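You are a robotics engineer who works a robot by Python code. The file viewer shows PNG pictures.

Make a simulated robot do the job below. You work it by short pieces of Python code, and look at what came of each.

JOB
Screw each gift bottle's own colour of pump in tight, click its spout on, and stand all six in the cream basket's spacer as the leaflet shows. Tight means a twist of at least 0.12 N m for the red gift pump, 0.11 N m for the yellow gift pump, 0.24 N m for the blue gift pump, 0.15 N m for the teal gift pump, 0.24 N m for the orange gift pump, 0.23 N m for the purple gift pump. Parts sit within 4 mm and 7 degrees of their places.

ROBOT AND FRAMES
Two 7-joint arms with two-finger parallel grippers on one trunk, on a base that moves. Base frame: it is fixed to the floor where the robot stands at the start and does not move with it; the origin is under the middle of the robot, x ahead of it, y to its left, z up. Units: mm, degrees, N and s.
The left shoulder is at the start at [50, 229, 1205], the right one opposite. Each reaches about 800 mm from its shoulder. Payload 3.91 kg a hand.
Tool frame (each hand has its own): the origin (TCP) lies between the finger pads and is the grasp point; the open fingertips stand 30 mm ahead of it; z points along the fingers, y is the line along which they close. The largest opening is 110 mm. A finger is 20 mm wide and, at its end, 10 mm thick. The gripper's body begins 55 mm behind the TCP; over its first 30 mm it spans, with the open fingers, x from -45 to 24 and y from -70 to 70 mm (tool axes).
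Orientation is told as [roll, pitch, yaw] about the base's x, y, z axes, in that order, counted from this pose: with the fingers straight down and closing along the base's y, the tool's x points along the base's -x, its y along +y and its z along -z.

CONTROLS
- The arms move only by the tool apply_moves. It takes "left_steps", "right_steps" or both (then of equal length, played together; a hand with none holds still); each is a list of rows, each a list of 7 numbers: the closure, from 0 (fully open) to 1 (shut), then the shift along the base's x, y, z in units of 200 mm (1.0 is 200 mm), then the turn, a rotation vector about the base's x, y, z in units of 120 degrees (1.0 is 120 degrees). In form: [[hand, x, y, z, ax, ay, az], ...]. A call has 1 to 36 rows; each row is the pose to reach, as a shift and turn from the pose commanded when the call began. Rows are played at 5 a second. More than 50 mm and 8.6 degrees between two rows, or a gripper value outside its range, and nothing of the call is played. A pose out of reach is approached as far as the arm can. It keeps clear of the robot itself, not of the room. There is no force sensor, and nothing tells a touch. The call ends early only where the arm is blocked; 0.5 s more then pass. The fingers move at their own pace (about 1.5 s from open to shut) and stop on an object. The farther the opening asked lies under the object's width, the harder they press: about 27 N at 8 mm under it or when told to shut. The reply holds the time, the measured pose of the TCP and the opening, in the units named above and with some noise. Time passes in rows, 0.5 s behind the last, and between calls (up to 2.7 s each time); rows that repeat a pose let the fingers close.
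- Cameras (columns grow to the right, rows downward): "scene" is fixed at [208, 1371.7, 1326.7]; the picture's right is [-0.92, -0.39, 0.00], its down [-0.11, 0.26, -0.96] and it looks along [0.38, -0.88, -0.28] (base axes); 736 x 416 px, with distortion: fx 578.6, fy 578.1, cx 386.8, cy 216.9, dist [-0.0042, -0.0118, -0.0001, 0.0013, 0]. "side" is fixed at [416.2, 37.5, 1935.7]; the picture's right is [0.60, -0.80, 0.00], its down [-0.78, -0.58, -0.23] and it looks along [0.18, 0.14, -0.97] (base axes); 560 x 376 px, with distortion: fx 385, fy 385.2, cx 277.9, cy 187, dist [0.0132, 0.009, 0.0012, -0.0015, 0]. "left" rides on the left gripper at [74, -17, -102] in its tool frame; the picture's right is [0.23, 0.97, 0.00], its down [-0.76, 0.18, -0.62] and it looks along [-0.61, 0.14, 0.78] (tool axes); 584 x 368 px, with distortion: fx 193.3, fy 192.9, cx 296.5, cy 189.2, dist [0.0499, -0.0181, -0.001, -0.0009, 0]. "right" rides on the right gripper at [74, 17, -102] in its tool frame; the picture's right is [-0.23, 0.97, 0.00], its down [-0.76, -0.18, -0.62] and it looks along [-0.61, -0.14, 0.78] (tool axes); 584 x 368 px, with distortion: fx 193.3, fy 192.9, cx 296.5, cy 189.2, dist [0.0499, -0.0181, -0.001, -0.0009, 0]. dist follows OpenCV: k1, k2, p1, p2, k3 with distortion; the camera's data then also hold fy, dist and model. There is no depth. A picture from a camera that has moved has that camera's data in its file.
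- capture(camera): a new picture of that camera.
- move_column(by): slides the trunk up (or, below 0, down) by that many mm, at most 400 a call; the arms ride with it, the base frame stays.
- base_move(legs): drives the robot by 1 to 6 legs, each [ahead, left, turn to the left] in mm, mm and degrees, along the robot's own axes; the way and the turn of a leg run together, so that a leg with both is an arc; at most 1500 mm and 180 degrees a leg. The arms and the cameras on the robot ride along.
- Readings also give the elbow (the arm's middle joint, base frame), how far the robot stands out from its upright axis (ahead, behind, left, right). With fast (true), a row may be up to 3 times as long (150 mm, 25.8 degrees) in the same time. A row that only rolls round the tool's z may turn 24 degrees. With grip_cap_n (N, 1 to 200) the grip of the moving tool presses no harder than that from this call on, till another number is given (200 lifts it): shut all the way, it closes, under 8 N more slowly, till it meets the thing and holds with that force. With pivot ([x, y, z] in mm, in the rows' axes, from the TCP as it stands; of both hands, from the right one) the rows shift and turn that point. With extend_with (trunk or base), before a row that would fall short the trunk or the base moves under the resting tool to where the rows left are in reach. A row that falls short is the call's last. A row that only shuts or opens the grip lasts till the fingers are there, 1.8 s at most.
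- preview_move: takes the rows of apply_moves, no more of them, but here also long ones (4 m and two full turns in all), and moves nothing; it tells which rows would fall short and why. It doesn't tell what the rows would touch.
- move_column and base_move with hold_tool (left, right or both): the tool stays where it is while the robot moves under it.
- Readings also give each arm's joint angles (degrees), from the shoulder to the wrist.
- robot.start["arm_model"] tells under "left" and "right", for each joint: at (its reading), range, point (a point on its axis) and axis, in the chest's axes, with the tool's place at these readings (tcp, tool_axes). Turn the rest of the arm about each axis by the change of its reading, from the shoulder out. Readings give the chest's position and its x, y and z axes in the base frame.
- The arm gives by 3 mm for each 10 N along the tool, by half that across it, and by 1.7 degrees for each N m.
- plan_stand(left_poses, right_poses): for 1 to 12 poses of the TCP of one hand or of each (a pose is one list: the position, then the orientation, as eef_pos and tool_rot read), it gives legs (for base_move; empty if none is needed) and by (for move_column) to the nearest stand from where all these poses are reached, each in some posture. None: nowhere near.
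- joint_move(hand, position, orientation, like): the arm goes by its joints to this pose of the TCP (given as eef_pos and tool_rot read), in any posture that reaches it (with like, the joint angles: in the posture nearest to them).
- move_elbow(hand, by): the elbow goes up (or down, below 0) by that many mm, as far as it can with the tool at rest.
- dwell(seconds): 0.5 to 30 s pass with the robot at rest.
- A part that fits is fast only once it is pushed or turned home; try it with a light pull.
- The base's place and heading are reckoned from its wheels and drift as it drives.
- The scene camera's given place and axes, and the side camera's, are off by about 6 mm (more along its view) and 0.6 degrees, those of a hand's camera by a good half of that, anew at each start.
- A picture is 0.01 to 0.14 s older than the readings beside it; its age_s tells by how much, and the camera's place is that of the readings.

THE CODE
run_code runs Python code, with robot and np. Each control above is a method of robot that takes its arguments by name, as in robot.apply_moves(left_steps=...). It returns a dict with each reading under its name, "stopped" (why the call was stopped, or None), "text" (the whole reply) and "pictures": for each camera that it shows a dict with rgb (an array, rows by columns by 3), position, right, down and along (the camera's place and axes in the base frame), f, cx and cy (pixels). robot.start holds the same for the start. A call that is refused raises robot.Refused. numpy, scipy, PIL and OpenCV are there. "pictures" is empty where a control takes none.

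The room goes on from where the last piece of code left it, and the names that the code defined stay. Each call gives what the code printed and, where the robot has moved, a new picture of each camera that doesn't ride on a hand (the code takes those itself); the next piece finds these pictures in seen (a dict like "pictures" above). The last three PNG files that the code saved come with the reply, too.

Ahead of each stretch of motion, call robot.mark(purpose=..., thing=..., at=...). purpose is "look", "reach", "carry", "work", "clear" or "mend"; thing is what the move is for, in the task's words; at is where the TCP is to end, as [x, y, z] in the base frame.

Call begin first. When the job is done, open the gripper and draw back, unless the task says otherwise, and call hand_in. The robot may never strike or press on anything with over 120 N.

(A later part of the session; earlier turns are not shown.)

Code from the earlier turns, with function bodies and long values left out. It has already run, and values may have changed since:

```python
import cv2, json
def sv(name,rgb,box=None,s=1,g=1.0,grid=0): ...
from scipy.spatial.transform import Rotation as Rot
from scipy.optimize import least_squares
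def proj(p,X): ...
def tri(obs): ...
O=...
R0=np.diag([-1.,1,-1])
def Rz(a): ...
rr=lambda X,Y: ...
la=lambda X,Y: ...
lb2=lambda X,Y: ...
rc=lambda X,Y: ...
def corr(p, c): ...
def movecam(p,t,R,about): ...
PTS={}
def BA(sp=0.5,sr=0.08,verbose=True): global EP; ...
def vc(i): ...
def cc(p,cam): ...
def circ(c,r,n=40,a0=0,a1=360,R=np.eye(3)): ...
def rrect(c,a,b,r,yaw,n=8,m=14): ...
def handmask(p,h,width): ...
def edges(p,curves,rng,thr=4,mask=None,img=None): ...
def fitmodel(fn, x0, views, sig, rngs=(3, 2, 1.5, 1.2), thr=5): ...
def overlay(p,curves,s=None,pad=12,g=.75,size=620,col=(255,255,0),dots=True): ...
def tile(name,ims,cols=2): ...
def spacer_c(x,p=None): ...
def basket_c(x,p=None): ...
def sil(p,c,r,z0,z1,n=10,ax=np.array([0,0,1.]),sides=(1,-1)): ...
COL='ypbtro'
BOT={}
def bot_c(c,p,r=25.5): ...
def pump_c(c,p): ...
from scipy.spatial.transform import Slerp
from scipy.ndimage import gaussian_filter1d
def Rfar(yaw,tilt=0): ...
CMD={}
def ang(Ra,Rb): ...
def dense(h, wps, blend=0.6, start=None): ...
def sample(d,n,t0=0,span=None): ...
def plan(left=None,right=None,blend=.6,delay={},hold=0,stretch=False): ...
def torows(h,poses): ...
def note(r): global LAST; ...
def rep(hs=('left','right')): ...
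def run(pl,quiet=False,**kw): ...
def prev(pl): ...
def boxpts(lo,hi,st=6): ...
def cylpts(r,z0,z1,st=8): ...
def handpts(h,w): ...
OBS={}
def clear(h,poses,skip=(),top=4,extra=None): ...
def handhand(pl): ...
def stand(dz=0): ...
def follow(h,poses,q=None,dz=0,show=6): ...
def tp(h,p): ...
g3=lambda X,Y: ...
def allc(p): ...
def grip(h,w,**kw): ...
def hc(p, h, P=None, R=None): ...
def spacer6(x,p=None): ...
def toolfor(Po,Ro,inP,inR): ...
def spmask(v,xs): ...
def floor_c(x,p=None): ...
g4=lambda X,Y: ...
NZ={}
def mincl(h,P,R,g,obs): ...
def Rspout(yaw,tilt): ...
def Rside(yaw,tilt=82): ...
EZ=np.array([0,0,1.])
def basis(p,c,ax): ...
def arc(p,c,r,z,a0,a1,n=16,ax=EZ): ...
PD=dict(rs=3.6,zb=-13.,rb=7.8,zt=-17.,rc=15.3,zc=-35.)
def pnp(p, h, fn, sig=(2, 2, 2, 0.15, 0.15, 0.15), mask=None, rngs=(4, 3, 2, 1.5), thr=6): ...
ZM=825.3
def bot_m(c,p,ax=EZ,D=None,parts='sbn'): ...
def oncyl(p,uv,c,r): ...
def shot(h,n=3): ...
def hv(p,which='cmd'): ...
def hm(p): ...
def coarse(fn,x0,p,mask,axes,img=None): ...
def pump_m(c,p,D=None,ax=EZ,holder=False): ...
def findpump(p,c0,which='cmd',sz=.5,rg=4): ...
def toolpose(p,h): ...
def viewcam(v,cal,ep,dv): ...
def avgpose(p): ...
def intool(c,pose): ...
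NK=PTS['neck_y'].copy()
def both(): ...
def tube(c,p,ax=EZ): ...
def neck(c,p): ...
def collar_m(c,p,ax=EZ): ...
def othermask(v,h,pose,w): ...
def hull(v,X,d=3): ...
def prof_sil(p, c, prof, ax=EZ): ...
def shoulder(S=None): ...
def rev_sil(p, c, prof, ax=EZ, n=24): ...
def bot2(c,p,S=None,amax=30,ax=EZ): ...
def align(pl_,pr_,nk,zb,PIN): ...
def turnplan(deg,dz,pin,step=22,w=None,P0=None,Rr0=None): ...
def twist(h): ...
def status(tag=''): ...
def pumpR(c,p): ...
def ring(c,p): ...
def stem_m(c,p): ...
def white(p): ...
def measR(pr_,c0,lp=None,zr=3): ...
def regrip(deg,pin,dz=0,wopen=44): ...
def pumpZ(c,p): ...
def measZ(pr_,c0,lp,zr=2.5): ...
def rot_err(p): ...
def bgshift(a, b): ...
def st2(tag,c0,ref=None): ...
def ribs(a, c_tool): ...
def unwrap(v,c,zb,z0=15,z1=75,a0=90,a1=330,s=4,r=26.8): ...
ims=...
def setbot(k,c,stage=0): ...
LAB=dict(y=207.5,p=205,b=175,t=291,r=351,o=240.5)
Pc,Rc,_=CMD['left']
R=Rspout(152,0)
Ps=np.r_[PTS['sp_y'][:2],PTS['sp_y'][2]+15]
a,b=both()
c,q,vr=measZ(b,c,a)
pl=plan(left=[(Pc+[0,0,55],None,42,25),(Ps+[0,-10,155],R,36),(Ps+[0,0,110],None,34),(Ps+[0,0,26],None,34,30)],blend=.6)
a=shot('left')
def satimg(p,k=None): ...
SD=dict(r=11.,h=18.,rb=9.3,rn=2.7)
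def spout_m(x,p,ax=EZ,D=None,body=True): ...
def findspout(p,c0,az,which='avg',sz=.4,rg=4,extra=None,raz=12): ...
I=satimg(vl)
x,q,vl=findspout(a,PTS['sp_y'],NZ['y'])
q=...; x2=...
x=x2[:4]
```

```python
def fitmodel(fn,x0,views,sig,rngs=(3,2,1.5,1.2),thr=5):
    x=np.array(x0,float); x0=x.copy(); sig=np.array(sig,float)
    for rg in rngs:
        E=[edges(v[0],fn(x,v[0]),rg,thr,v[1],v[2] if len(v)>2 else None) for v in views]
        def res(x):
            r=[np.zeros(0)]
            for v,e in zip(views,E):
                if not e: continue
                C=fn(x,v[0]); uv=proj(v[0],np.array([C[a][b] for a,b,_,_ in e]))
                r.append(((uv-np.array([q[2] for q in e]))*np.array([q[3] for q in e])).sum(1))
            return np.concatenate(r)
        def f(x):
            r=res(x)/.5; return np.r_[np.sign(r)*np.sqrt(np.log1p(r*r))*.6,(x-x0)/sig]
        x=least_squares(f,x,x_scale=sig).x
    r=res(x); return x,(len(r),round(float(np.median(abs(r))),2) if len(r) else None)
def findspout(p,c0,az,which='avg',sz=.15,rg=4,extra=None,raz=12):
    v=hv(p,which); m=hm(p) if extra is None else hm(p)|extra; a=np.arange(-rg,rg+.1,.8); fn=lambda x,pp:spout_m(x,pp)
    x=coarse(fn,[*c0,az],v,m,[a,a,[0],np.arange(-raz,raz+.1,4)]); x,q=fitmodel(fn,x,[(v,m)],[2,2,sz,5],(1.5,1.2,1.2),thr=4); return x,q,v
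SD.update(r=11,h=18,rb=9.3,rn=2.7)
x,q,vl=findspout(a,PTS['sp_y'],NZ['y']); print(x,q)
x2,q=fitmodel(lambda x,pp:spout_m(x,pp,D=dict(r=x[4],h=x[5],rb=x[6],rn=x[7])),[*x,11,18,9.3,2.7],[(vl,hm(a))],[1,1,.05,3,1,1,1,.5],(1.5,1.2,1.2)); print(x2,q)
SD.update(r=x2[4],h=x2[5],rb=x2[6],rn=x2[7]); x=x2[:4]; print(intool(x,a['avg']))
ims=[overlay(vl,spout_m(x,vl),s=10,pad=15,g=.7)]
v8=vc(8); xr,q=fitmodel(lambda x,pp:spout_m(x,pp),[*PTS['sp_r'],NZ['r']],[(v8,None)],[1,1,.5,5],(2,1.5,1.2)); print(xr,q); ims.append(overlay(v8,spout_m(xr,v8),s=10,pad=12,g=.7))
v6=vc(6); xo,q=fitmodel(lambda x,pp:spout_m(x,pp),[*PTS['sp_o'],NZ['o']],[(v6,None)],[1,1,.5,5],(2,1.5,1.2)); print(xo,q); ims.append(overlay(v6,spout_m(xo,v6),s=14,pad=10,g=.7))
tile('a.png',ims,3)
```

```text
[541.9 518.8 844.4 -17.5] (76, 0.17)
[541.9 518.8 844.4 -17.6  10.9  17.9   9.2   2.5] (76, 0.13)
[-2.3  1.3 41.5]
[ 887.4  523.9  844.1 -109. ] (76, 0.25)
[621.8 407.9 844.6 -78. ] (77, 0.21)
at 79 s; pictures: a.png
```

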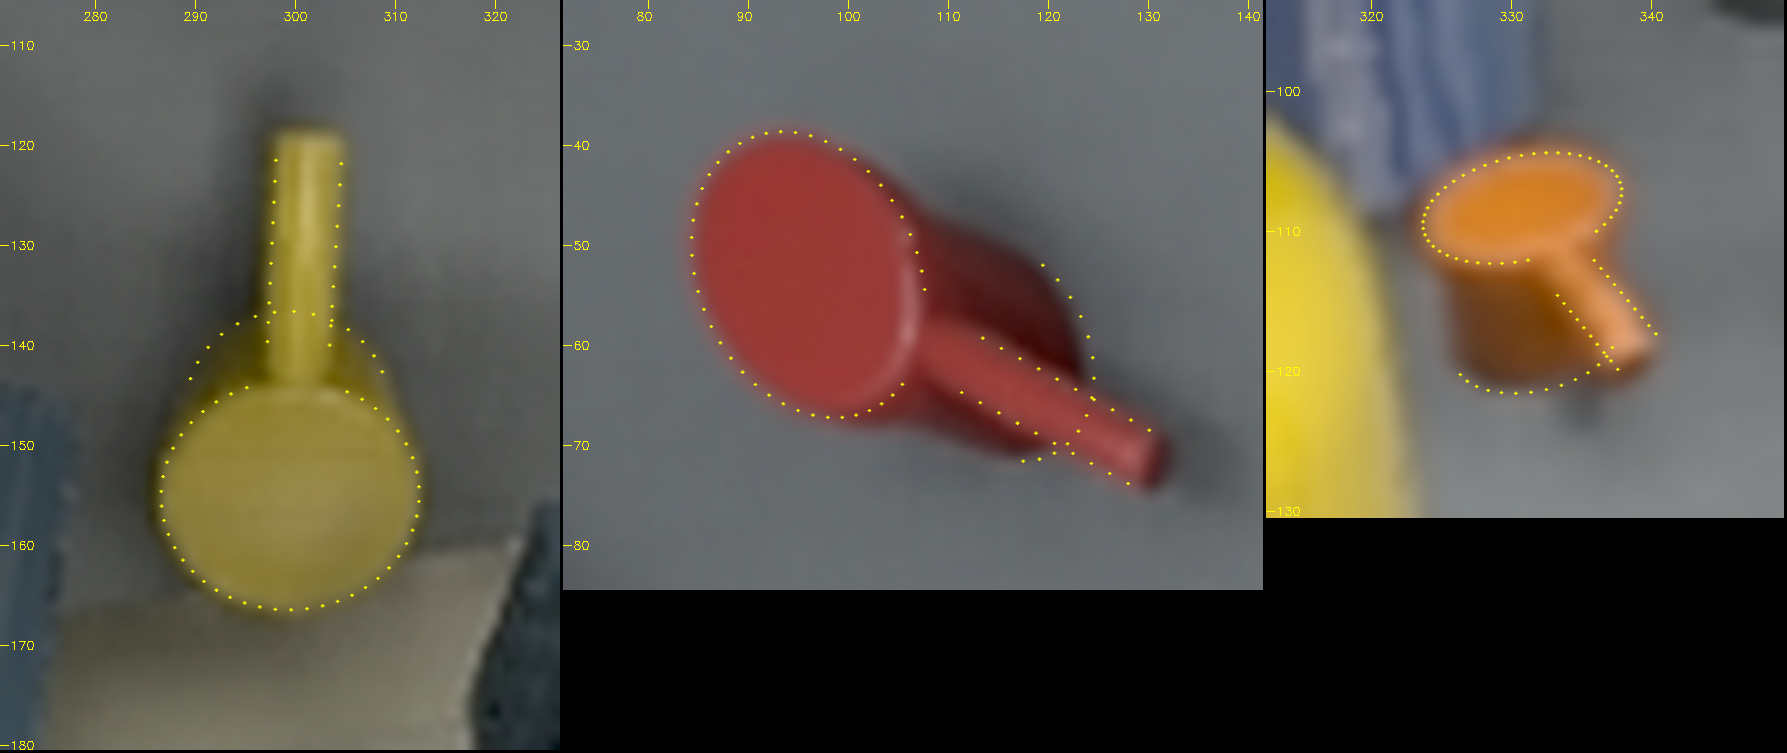

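```python
SD.update(r=10.9,h=17.6,rb=9.1,rn=2.55)
Ps=np.array([542.2,519.4,859.4]); pl=plan(left=[(Ps+[0,0,14],None,34,14),(Ps,None,34,10)]); clear('left',pl['left'])
run(pl,quiet=True); grip('left',8)
a=shot('left'); a['avg']=avgpose(a); x,q,vl=findspout(a,[*Ps[:2],844.4],-17.5,sz=.3); SIN=intool(x,a['avg']); print(x,q,SIN)
tile('a.png',[overlay(vl,spout_m(x,vl),s=10,pad=15,g=.7)],1)
```

```text
left clearance [('table', (4.1, 'finger', 4)), ('sp_y', (4.8, 'finger', 2)), ('bot_t', (6.9, 'body', 4)), ('bot_b', (10.3, 'cam', 4))]
left [541.6 518.5 857.9] err [-0.6 -0.9 -1.5] [0.27, 0.08, -0.1] w 18.8 q [  88.6   64.9 -110.2  128.4   75.9  -74.  -138.7] el [421.6, 782.4, 1139.3]
t 80.9 chest [192.9, 292.7, 1148.1] stopped None
[540.7 518.7 844.4 -17.2] (41, 0.1) [-2.1  0.6 14. ]
at 81 s; pictures: scene, side, a.png
```

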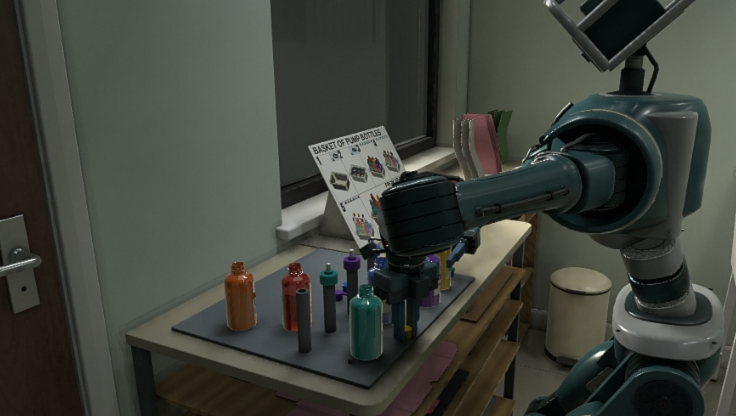

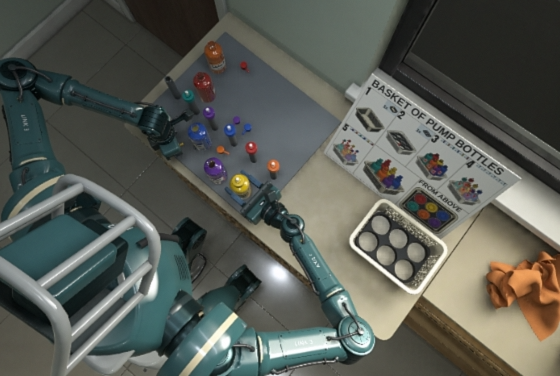

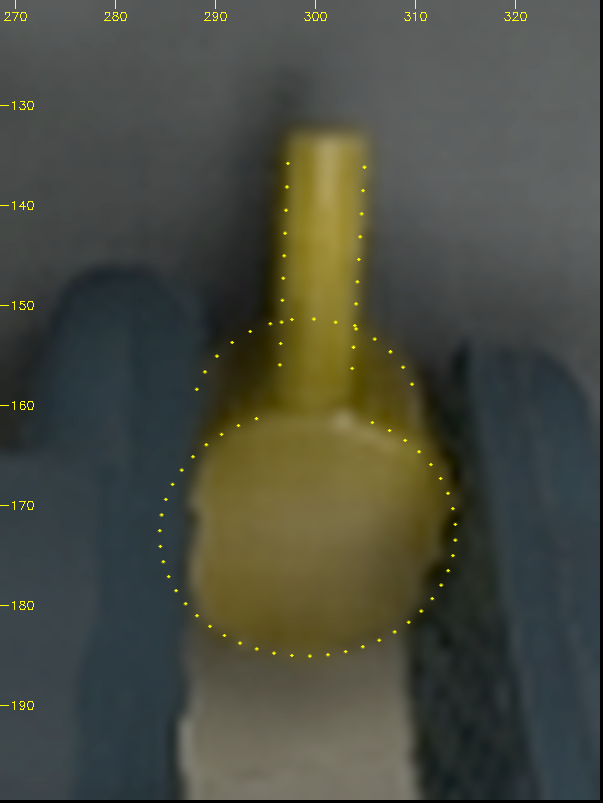

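```python
def dense(h,wps,blend=0.6,start=None):
    cur=list(start or CMD[h]); T=[0];Ps=[cur[0]];Rs=[cur[1]];G=[cur[2]]
    for w in wps:
        P=cur[0] if w[0] is None else np.array(w[0],float); R=cur[1] if w[1] is None else w[1]; g=cur[2] if len(w)<3 or w[2] is None else w[2]; v=w[3] if len(w)>3 else 44
        wr=w[4] if len(w)>4 else 8.0
        dt=max(np.linalg.norm(P-cur[0])/v,ang(cur[1],R)/wr,abs(g-cur[2])/15,1e-3)
        T.append(T[-1]+dt);Ps.append(P);Rs.append(R);G.append(g);cur=[P,R,g]
    T=np.array(T); dt=.02; pad=blend*2.0; t=np.arange(-pad,T[-1]+pad+dt,dt); tc=np.clip(t,0,T[-1])
    P=np.c_[[np.interp(tc,T,np.array(Ps)[:,k]) for k in range(3)]].T; g=np.interp(tc,T,G)
    q=Slerp(T,Rot.from_matrix(np.array(Rs)))(tc).as_quat()
    for i in range(1,len(q)):
        if q[i]@q[i-1]<0:q[i]*=-1
    s=blend/dt; f=lambda a:gaussian_filter1d(a,s,axis=0,mode='nearest',truncate=2.0)
    return t-t[0],f(P),f(q),f(g),cur
Pc,Rc,_=CMD['left']; dyaw=(LAB['y']-x[3])%360; Rt=Rz(dyaw)@Rc; ST=np.array([561.0,279.5,969.0])
Pt=ST+[0,0,25.5]-Rt@SIN; print(dyaw,Pt)
robot.mark(purpose='carry',thing='yellow spout',at=(Pt-[0,0,18]).tolist())
def way(wr): return plan(left=[(Pc+[0,0,35],None,None,22),(Pc+[-4,0,145],None,None,38),((Pc+Pt)/2*[1,1,0]+[-5,0,1035],Rz(dyaw/2)@Rc,None,44,wr),(Pt+[0,0,22],Rt,None,44,wr),(Pt,None,None,16)],blend=.6)
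pl=way(16); clear('left',pl['left'],skip=('sp_y',),extra=np.vstack([SIN+cylpts(11,0,18),SIN+np.linspace(0,30,8)[:,None]*(Rc.T@Rz(x[3])@[1,0,0])])); handhand(pl); print(len(pl['left']))
try: run(pl)
except robot.Refused as e: print('refused',e)
```

```text
224.6993616448122 [ 559.2  278.3 1008.5]
left clearance [('table', (5.1, 'load', 0)), ('bot_t', (7.0, 'body', 0)), ('bot_y', (8.2, 'finger', 21)), ('bot_b', (13.3, 'cam', 0))]
hand-hand (50.5, 21)
22
refused row 7 steps farther than a row can; nothing moved
at 81 s; pictures: scene, side
```

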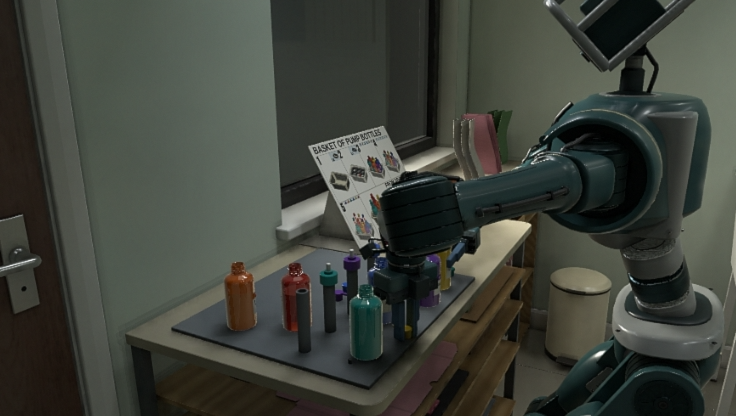

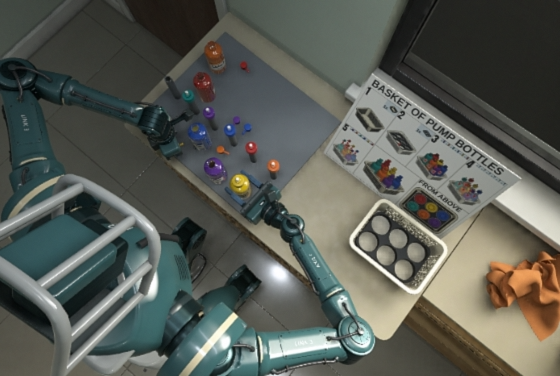

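```python
pl=way(8.2); print(len(pl['left'])); run(pl)
a,b=both(); vl=hv(a,'avg'); vr=hv(b,'avg')
xs_=np.r_[a['avg'][0]+a['avg'][1]@SIN,LAB['y']]; x,q,vl=findspout(a,xs_[:3],xs_[3],sz=.3,rg=1.6,raz=4); print(x,q,intool(x,a['avg']))
def spoutR(c,p):
    c=np.array(c[:3],float); return sil(p,c,SD['rb'],-SD['h']+.5,-5,10)+[arc(p,c,SD['rb'],-SD['h'],-80,80,16)]
tile('a.png',[overlay(vl,spout_m(x,vl)+pump_m(ST,vl),s=9,pad=15,g=.7),overlay(vr,pumpR(ST,vr)+spoutR(x,vr),s=6,pad=14,g=.8)],2)
```

```text
36
left [ 558.8  279.  1007.3] err [-0.4  0.7 -1.2] [-0.12, 0.07, -0.1] w 18.8 q [ 121.8   14.7 -113.2  108.6  116.6  -68.5  102.8] el [522.4, 559.7, 1299.1]
t 88.5 chest [190.9, 290.9, 1145.6] stopped None
[560.4 280.1 993.6 212.1] (32, 0.24) [-1.6  0.5 14. ]
at 88 s; pictures: scene, side, a.png
```

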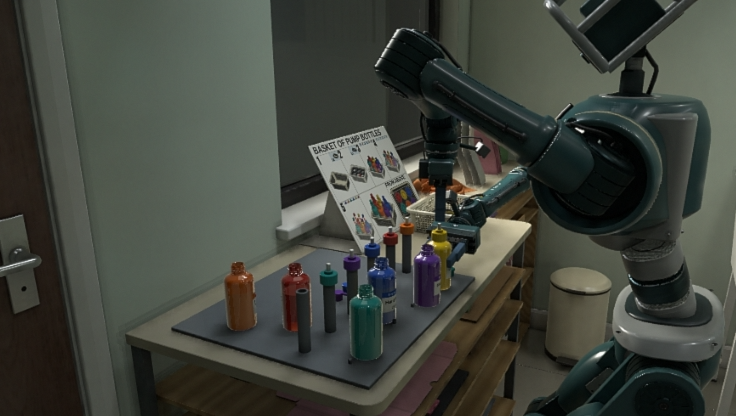

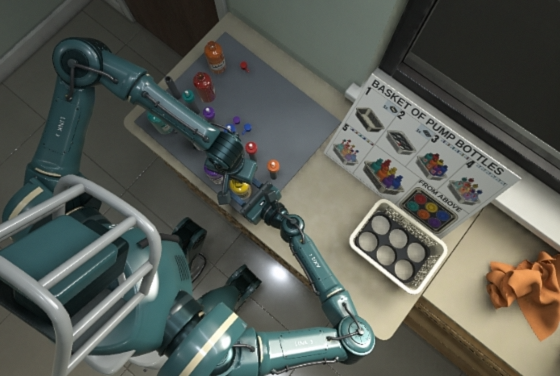

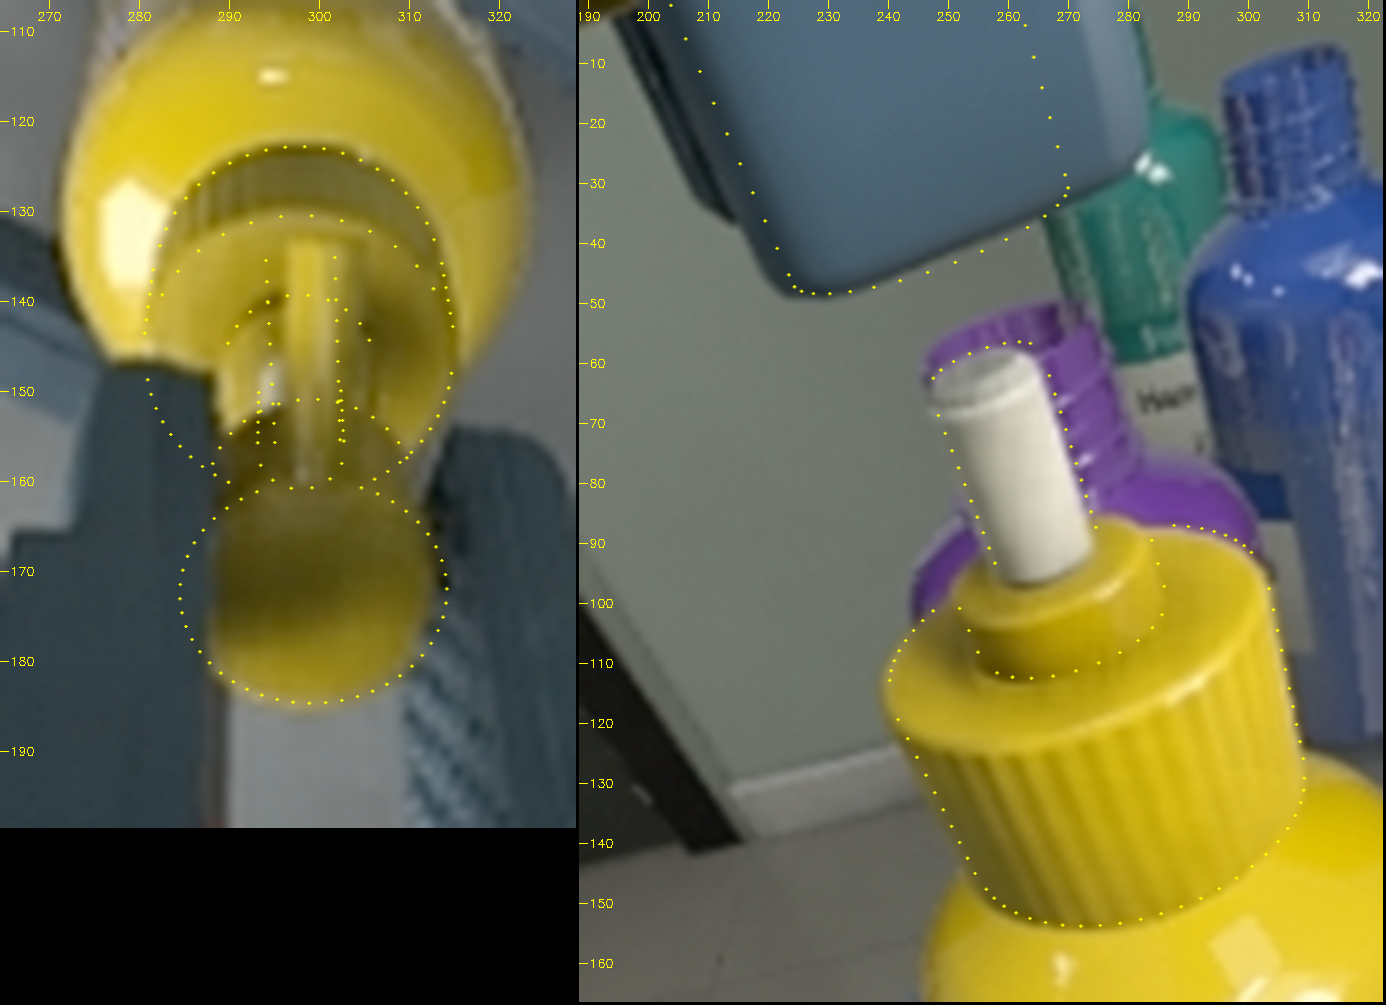

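```python
def collarL(c,p):
    D=PD; c=np.array(c[:3],float)
    return [arc(p,c,D['rc']-.3,D['zt']+.3,-125,-25,18),arc(p,c,D['rc']-.3,D['zt']+.3,25,125,18),arc(p,c,D['rc']-.2,D['zc'],-70,70,24)]
def spalign(a,ST,SIN,az):
    vl=hv(a,'avg'); xs_=np.r_[a['avg'][0]+a['avg'][1]@SIN,az]; C=spout_m(xs_,vl)
    m=hm(a)|hull(vl,[C[0],C[3]])|hull(vl,[C[1],C[2],C[1]+(C[1][-1]-C[1][0])*.3,C[2]+(C[2][-1]-C[2][0])*.3])
    fn=lambda x,pp:collarL(x,pp); g=np.arange(-3.2,3.3,.8); c=coarse(fn,ST,vl,m,[g,g]); c,q=fitmodel(fn,c,[(vl,m)],[2,2,.1],(1.5,1.2,1.2),thr=3)
    d=c-xs_[:3]; print('stem',c,q,'spout',xs_,'offset',np.round(d,2).tolist())
    return d,overlay(vl,collarL(c,vl)+C,s=9,pad=12,g=.7)
d,im=spalign(a,[561,279.5,968.6],SIN,LAB['y']); tile('a.png',[im],1)
```

```text
stem [560.5 279.4 968.6] (40, 0.2) spout [560.9 280.3 993.6 207.5] offset [-0.36, -0.91, -25.01]
at 88 s; pictures: a.png
```

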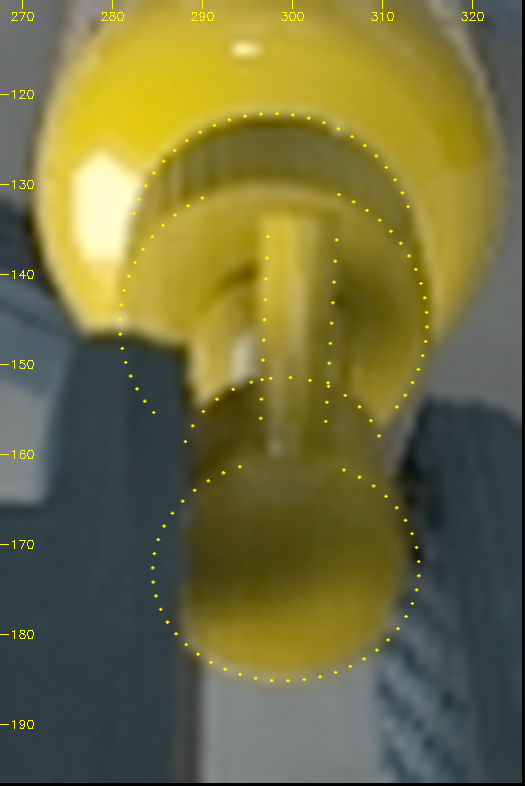

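```python
Pc=CMD['left'][0]; robot.mark(purpose='work',thing='yellow spout',at=(Pc+[0,0,-21]).tolist())
run(plan(left=[(Pc+[-.1,-.5,-3],None,None,4),(Pc+[-.1,-.5,-12],None,None,5)],blend=.4))
def spstat(tag,SIN,az):
    a,b=both(); vl=hv(a,'avg'); vr=hv(b,'avg'); xs_=np.r_[a['avg'][0]+a['avg'][1]@SIN,az]
    print(tag,'spout top',xs_[:3],'L',a['avg'][0]-CMD['left'][0],np.round(rot_err(a),2).tolist(),'R',b['avg'][0]-CMD['right'][0],np.round(rot_err(b),2).tolist(),'w',a['w'])
    return [overlay(vl,spout_m(xs_,vl),s=8,pad=18,g=.7),overlay(vr,pumpR(ST,vr)+spoutR(xs_,vr),s=4,pad=20,g=.8)]
ims=spstat('in',SIN,LAB['y']); tile('a.png',ims,2)
```

```text
left [559.4 277.9 998.7] err [0.3 0.1 2.2] [-0.19, -0.06, -0.2] w 18.8 q [ 120.9   14.1 -113.9  108.7  115.3  -67.5  103.5] el [525.4, 558.1, 1294.8]
t 89.5 chest [190.6, 291.2, 1145.8] stopped None
in spout top [561.1 279.  984.6] L [0.2 0.1 2.1] [-0.13, -0.09, -0.16] R [-1.   0.9 -1. ] [0.24, 0.05, -0.28] w 18.8
at 90 s; pictures: scene, side, a.png
```

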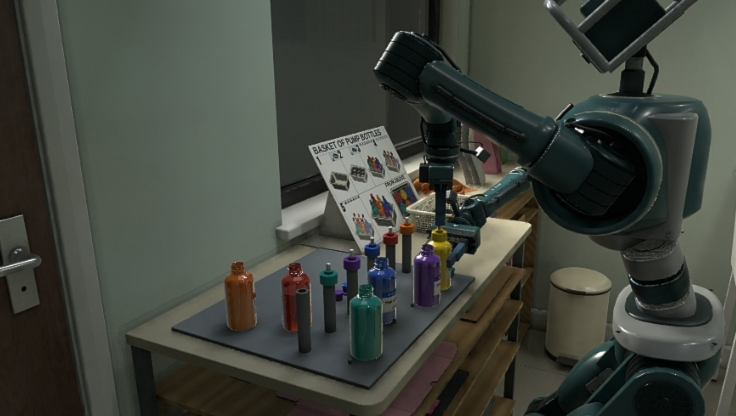

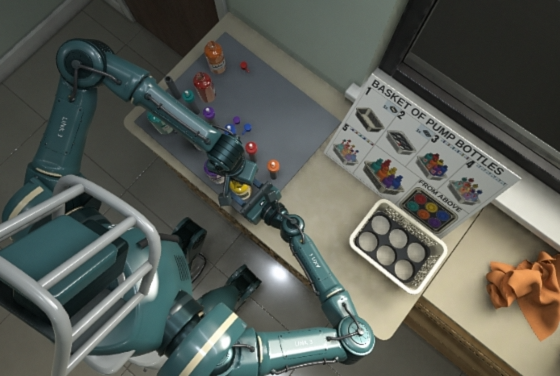

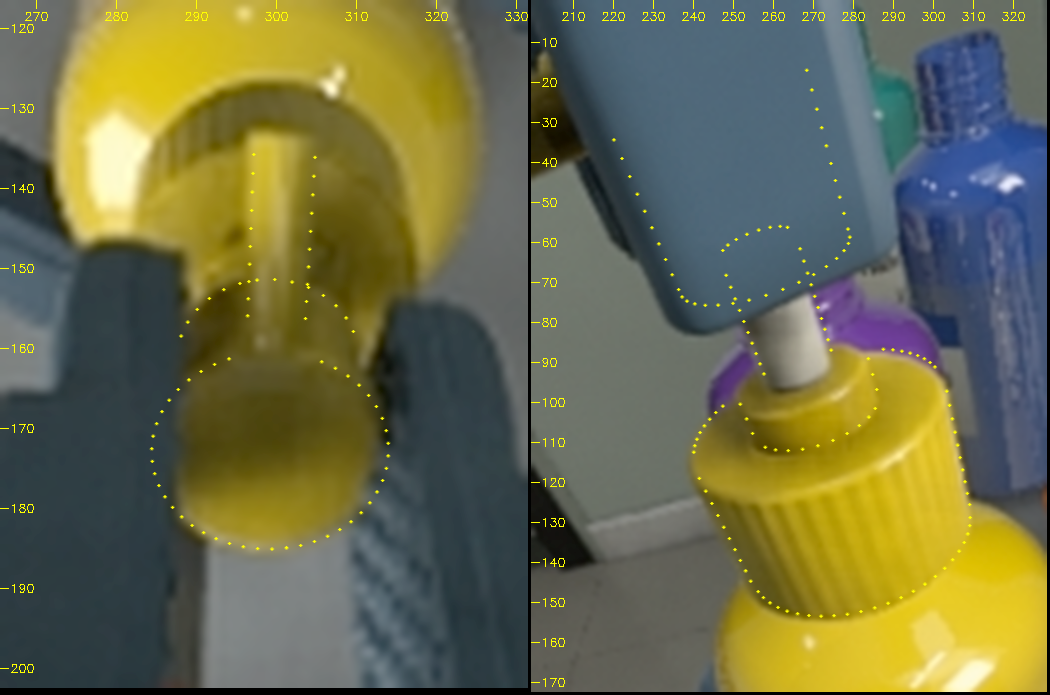

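```python
Pc=CMD['left'][0]
run(plan(left=[(Pc+[0,0,-6],None,None,3)],blend=.4))
ims=spstat('press',SIN,LAB['y']); tile('a.png',ims,2)
```

```text
left [557.5 278.3 990.1] err [-1.6  0.5 -0.4] [0.0, 0.0, -0.2] w 18.8 q [ 120.1   13.9 -114.5  109.   114.4  -66.7  103.9] el [526.5, 559.7, 1290.1]
t 90.7 chest [191.0, 291.1, 1145.6] stopped None
press spout top [560.  279.  975.9] L [-0.9  0.  -0.6] [0.01, -0.01, -0.19] R [-0.4 -0.1 -0.4] [0.25, -0.13, -0.24] w 18.8
at 91 s; pictures: scene, side, a.png
```

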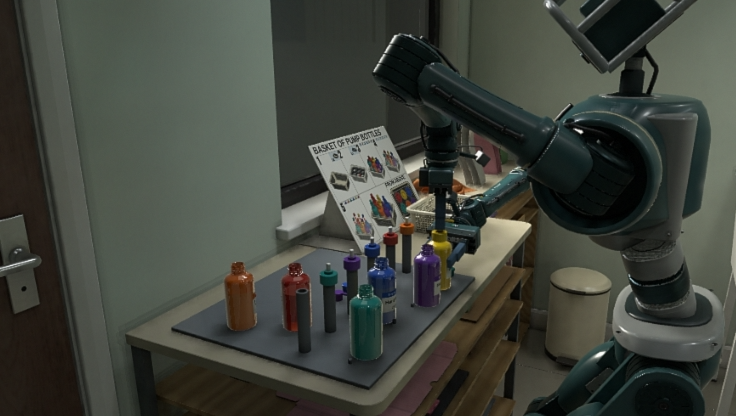

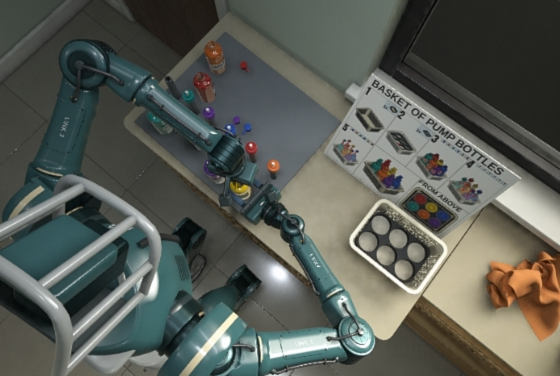

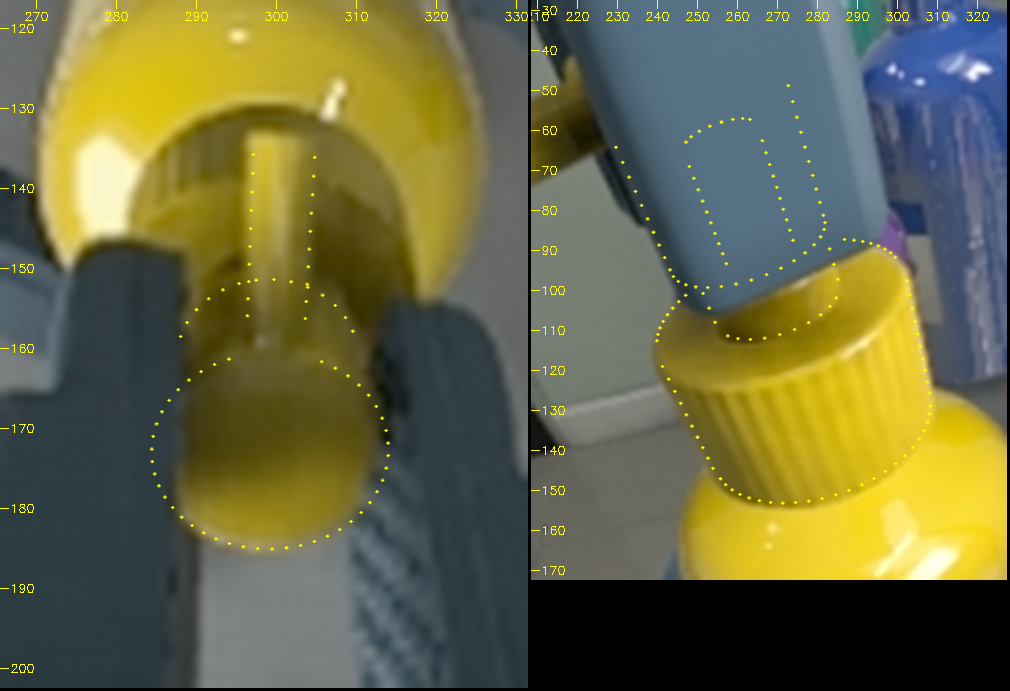

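```python
Pc=CMD['left'][0]
run(plan(left=[(Pc+[0,0,-6.5],None,None,3)],blend=.4),quiet=True)
ims=spstat('home',SIN,LAB['y'])
run(plan(left=[(Pc+[0,0,1.5],None,None,4)],blend=.4),quiet=True)
ims+=spstat('pull',SIN,LAB['y']); tile('a.png',ims,2)
```

```text
home spout top [561.4 279.  974.2] L [0.4 0.1 4.2] [-0.02, -0.26, -0.13] R [-0.5 -0.6 -0.4] [0.35, -0.08, -0.29] w 18.8
pull spout top [561.6 279.9 976.2] L [ 0.6  0.8 -1.9] [0.14, -0.13, -0.08] R [-1.   0.4  0.7] [0.41, -0.04, -0.15] w 18.8
at 93 s; pictures: scene, side, a.png
```

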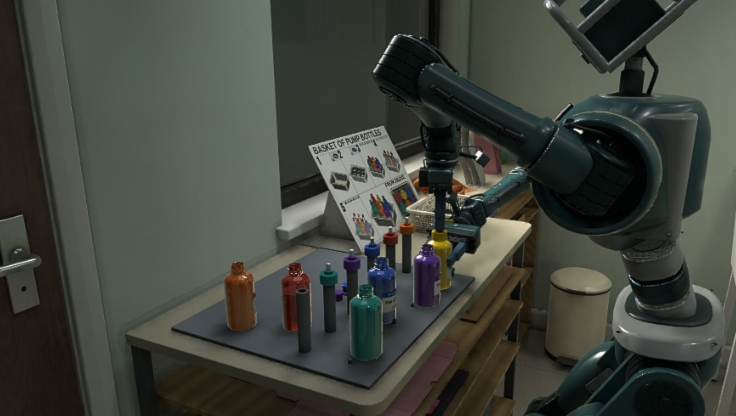

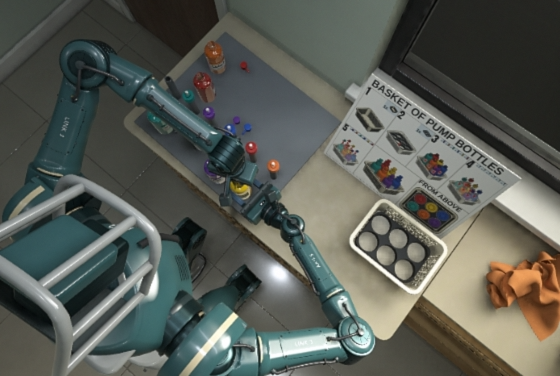

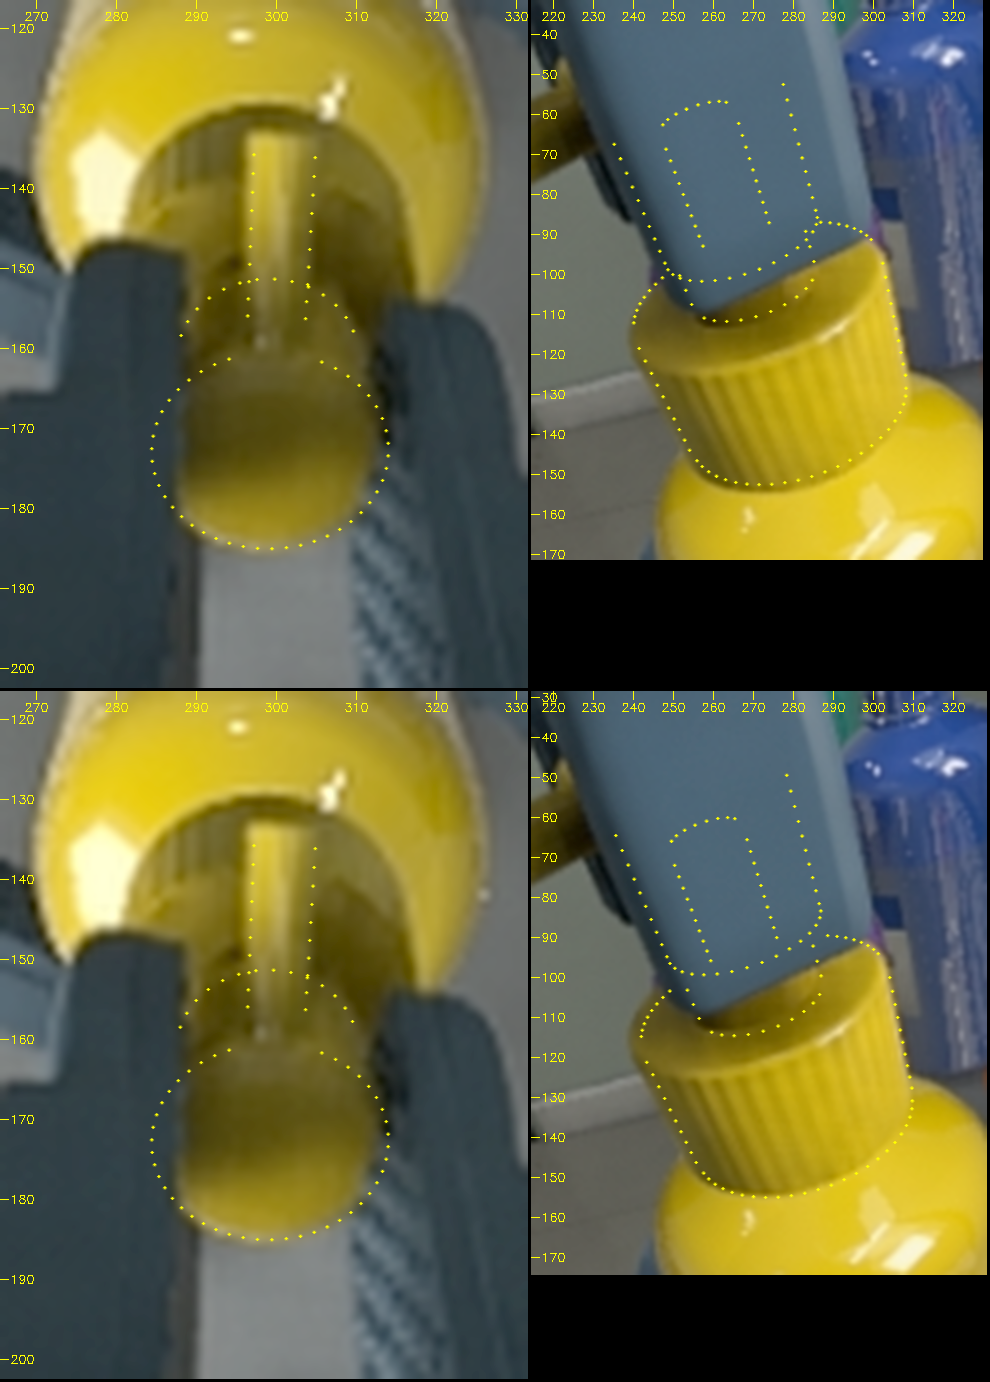

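```python
def nozobs(c,az,z): return [(c[0]+s*np.cos(np.radians(az)),c[1]+s*np.sin(np.radians(az)),3.2,z) for s in(14,18,22,26,29)]
robot.mark(purpose='clear',thing='yellow spout',at=(CMD['left'][0]+[0,0,45]).tolist())
grip('left',36,quiet=True)
a,b=both(); vr=hv(b,'avg'); vl=hv(a,'avg')
OBS.pop('sp_y'); setbot('y',ST[:2],2); OBS['noz']=nozobs(ST,LAB['y'],ST[2]+4)
Pl,Rl,_=CMD['left']; Pr,Rr,_=CMD['right']; Rp=Rz(22)@R0; Pp=PTS['stem_p']-[0,0,3.8]
Rtop=Rfar(LAB['y']-180,0); Ptop=ST+[0,0,-3.6]
def mid(Ra,Rb,t): return Slerp([0,1],Rot.from_matrix([Ra,Rb]))(t).as_matrix()
pl=plan(left=[(Pl+[0,0,40],None,44,25),(Pp+[-15,-25,75],Rp,50),(Pp+[0,0,50],None,50,30),(Pp+[0,0,22],None,50,22)],
        right=[(Pr,None,76),(Pr+[0,-8,40],mid(Rr,Rtop,.2),78,20),(Ptop+[0,0,8],mid(Rr,Rtop,.75),66),(Ptop+[0,0,6],Rtop,50),(Ptop,None,48,10)],delay={'right':5})
clear('left',pl['left'][2:]); clear('right',pl['right'][8:],skip=('table',)); handhand(pl); prev(pl); follow('right',pl['right'],show=4)
tile('a.png',[sv(None,b['rgb'],(170,10,340,180),4,.8)],1)
```

```text
left clearance [('pump_p', (9.7, 'finger', 19)), ('hold_p', (15.5, 'finger', 19)), ('bot_y', (21.1, 'finger', 0)), ('noz', (28.3, 'finger', 0))]
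right clearance [('bot_y', (7.5, 'finger', 6)), ('noz', (8.2, 'finger', 3)), ('pump_o', (27.1, 'finger', 1)), ('bot_p', (31.1, 'finger', 13))]
hand-hand (38.9, 0)
left 22 rows: every row is in reach
right 22 rows: right hand would fall short: row 16, 17, 18, 19, 20, 21, 22 (row 16: the arm would meet the other arm; short by 5.0 mm and 7.0 degrees; the last pose is in reach with the trunk moved by -350.0 mm; with extend_with the robot looks for a place from which the rows are in reach)
  0 [561. 273. 899.] [  61.   47.  -95.  111.  -18.   19. -106.] 0.0 elbow [ 411. -164. 1034.]
  4 [561. 273. 899.] [  61.   47.  -95.  111.  -18.   19. -106.] 0.0 elbow [ 411. -164. 1034.]
  8 [561. 272. 908.] [  67.   47. -100.  114.  -19.   15. -100.] 0.0 elbow [ 418. -167. 1056.]
  12 [561. 270. 950.] [ 119.   28. -138.  127.    3.   -8.  -70.] 0.0 elbow [ 469.  -90. 1270.]
  15 [561. 277. 967.] [ 143.   -0. -146.  124.   29.    3.  -55.] 11.9 elbow [ 427.   60. 1385.]
  16 [561. 279. 971.] [ 150.  -10. -146.  121.   28.   12.  -42.] 29.7 elbow [ 400.  112. 1400.]
  17 [561. 279. 973.] [ 152.  -15. -146.  117.   19.   20.  -24.] 33.3 elbow [ 385.  144. 1400.]
  18 [561. 279. 972.] [ 151.  -17. -146.  112.    6.   27.   -6.] 23.2 elbow [ 388.  154. 1395.]
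  19 [561. 279. 970.] [ 148.  -17. -146.  108.   -7.   35.   10.] 3.0 elbow [ 403.  149. 1387.]
  20 [561. 279. 967.] [ 144.  -14. -143.  106.  -18.   39.   21.] 0.0 elbow [ 421.  133. 1379.]
  21 [561. 280. 965.] [ 141.  -10. -140.  106.  -28.   41.   28.] 0.0 elbow [ 436.  111. 1371.]
at 93 s; pictures: scene, side, a.png
```

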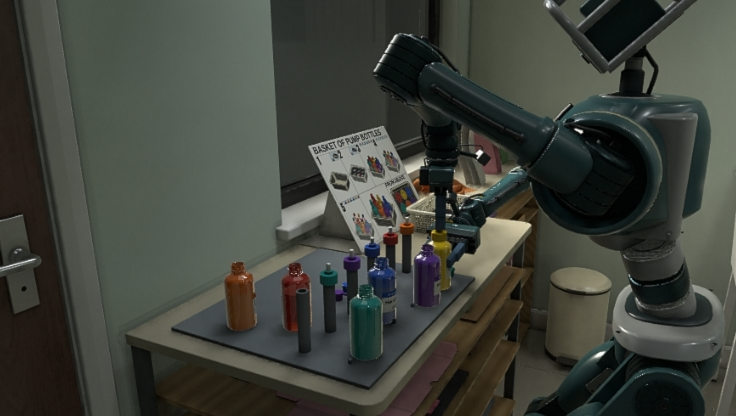

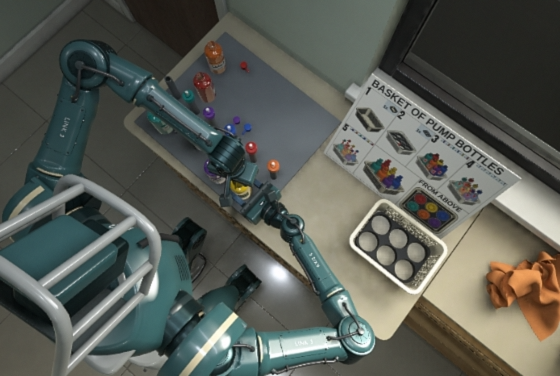

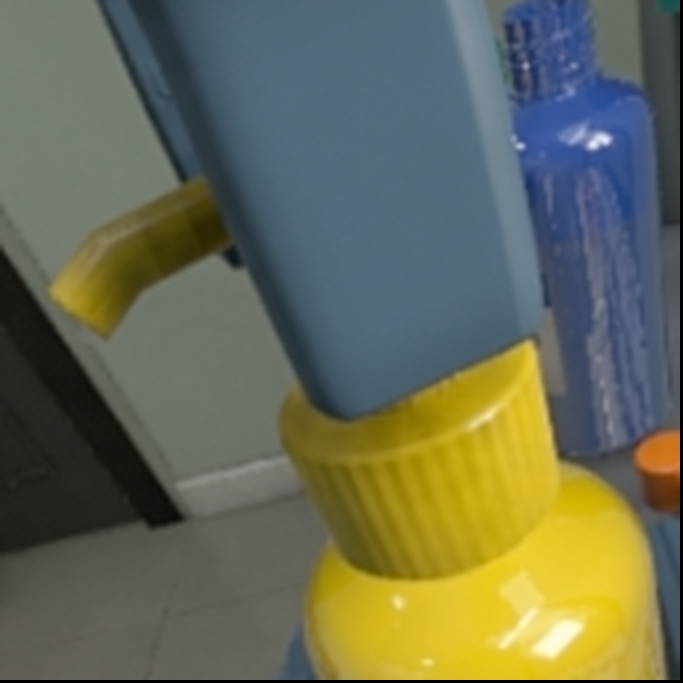

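```python
def prev(pl):
    n=len(next(iter(pl.values()))); idx=np.linspace(0,n-1,min(n,36)).round().astype(int)
    print(n,'rows:',robot.preview_move(**{h+'_steps':torows(h,[p[i] for i in idx]) for h,p in pl.items()})['text'])
def Rrt(yaw,tilt,yaw_end,t): return Rfar(yaw,tilt)@Rz((yaw-yaw_end)*t)
def rise(ST,lab,yaw=85,tilt=78):
    Pr=CMD['right'][0]; ye=lab-180; Pt=np.array(ST)+[0,0,-3.6]; back=-Rz(yaw)@np.array([1.,0,0])
    return [(Pr,None,76),(Pr+back*6+[0,0,32],Rfar(yaw,tilt-22),80,20),(Pt+[0,0,4],Rrt(yaw,25,ye,.3),72),(Pt+[0,0,8],Rrt(yaw,6,ye,.75),56),(Pt+[0,0,3],Rfar(ye,0),48),(Pt,None,48,8)]
pl=plan(left=[(Pl+[0,0,40],None,44,25),(Pp+[-15,-25,75],Rp,50),(Pp+[0,0,50],None,50,30),(Pp+[0,0,22],None,50,22)],right=rise(ST,LAB['y']),delay={'right':4})
clear('right',pl['right'][7:],skip=('table',)); handhand(pl); prev(pl); follow('right',pl['right'],show=2)
```

```text
right clearance [('bot_y', (8.3, 'finger', 14)), ('noz', (9.9, 'finger', 0)), ('pump_o', (25.2, 'finger', 2)), ('hold_o', (30.7, 'finger', 2))]
hand-hand (38.9, 0)
22 rows: every row is in reach
  0 [561. 273. 899.] [  61.   47.  -95.  111.  -18.   19. -106.] 0.0 elbow [ 411. -164. 1034.]
  2 [561. 273. 899.] [  61.   47.  -95.  111.  -18.   19. -106.] 0.0 elbow [ 411. -164. 1034.]
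  4 [561. 273. 899.] [  61.   47.  -95.  111.  -18.   19. -106.] 0.0 elbow [ 411. -164. 1034.]
  6 [561. 273. 900.] [  61.   47.  -96.  111.  -18.   19. -106.] 0.0 elbow [ 412. -164. 1036.]
  8 [561. 270. 916.] [  85.   44. -115.  117.  -22.   11.  -90.] 0.0 elbow [ 446. -158. 1117.]
  10 [560. 270. 938.] [ 113.   31. -135.  121.  -20.    6.  -70.] 0.0 elbow [ 473. -105. 1240.]
  12 [561. 275. 955.] [ 130.   15. -143.  120.  -12.    9.  -52.] 0.0 elbow [ 464.  -24. 1329.]
  14 [561. 279. 969.] [ 140.    2. -144.  116.  -10.   19.  -34.] 0.0 elbow [ 440.   46. 1373.]
  16 [561. 279. 972.] [ 143.   -5. -144.  113.  -15.   26.  -11.] 0.0 elbow [ 426.   86. 1384.]
  18 [561. 279. 972.] [ 142.   -7. -141.  108.  -25.   37.   14.] 0.0 elbow [ 431.   99. 1378.]
  20 [561. 279. 966.] [ 137.   -5. -136.  106.  -38.   44.   35.] 0.0 elbow [ 450.   88. 1361.]
  21 [561. 280. 965.] [ 134.   -2. -133.  106.  -45.   47.   40.] 0.0 elbow [ 462.   72. 1350.]
at 93 s; pictures: scene, side
```

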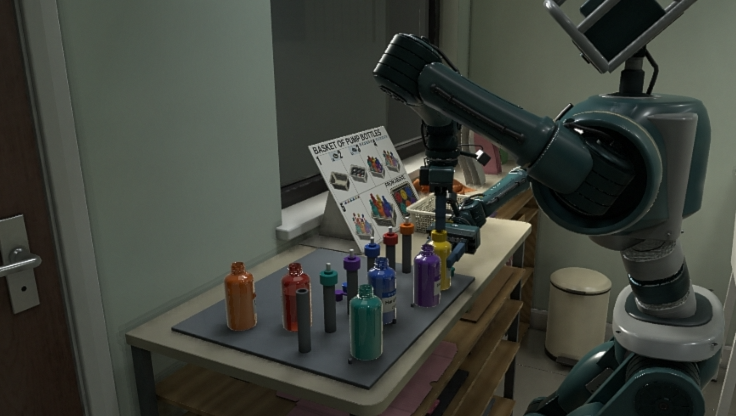

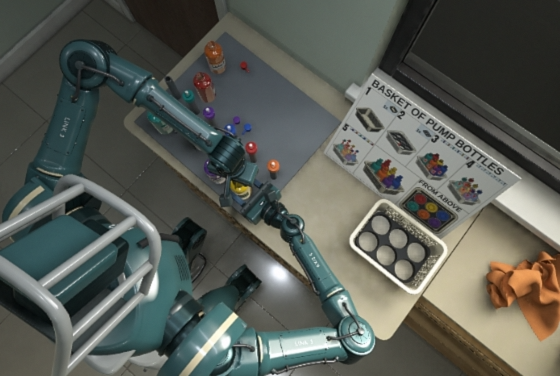

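```python
def preopen(pl,h,w,n):
    pl[h]=[(P,R,w if i<n else g) for i,(P,R,g) in enumerate(pl[h])]; return pl
def withw(h,w):
    CMD[h][2]=w
withw('right',76)
pl=plan(left=[(Pl+[0,0,40],None,44,25),(Pp+[-15,-25,75],Rp,50),(Pp+[0,0,50],None,50,30),(Pp+[0,0,22],None,50,22)],right=rise(ST,LAB['y'])[1:],delay={'right':5})
robot.mark(purpose='reach',thing='yellow gift bottle',at=Ptop.tolist())
run(pl)
a,b=both(); vr=hv(b,'avg')
def topm(x,p):
    c=np.array(x[:3],float); S=spout_m([c[0],c[1],c[2]+5.5,x[3]],p,body=False); return S+[arc(p,c,PD['rc']-.3,PD['zt']+.3,-110,110,30),arc(p,c,PD['rc']-.2,PD['zc'],-70,70,24)]
def findtop(b,c0,az,rg=3):
    v=hv(b,'avg'); m=hm(b); g=np.arange(-rg,rg+.1,.75); fn=lambda x,pp:topm(x,pp)
    x=coarse(fn,[*c0,az],v,m,[g,g,[0],[-6,-3,0,3,6]]); x,q=fitmodel(fn,x,[(v,m)],[2,2,.3,4],(1.5,1.2,1.2),thr=3); return x,q,v
x,q,vr=findtop(b,ST,LAB['y']); print(x,q,intool(x,b['avg']))
cp,q,vl=findpump(a,PTS['stem_p'],'avg',sz=.3); print(cp,q,intool(cp,a['avg']))
tile('a.png',[overlay(vr,topm(x,vr),s=7,pad=30,g=.7),overlay(vl,pump_m(cp,vl),s=7,pad=25,g=.7)],2)
```

```text
left [672.  469.9 976. ] err [ 0.7 -0.2  0.3] [-0.15, -0.17, -0.1] w 49.7 q [ 117.7   41.8 -123.2  101.5  107.9  -72.9   77. ] el [488.8, 695.6, 1247.0]
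right [560.1 279.1 964.8] err [-0.9 -0.4 -0.6] [-0.09, 0.18, 0.0] w 48.6 q [ 146.8  -17.6 -146.3  106.    -8.8   37.6   12.9] el [408.8, 156.4, 1380.2]
t 98.0 chest [190.9, 291.2, 1145.6] stopped None
[561.3 279.2 969.3 206.9] (112, 0.45) [ 1.   0.  -4.6]
[670.8 469.6 957.7] (92, 0.19) [ 0.3  0.2 18.8]
at 98 s; pictures: scene, side, a.png
```

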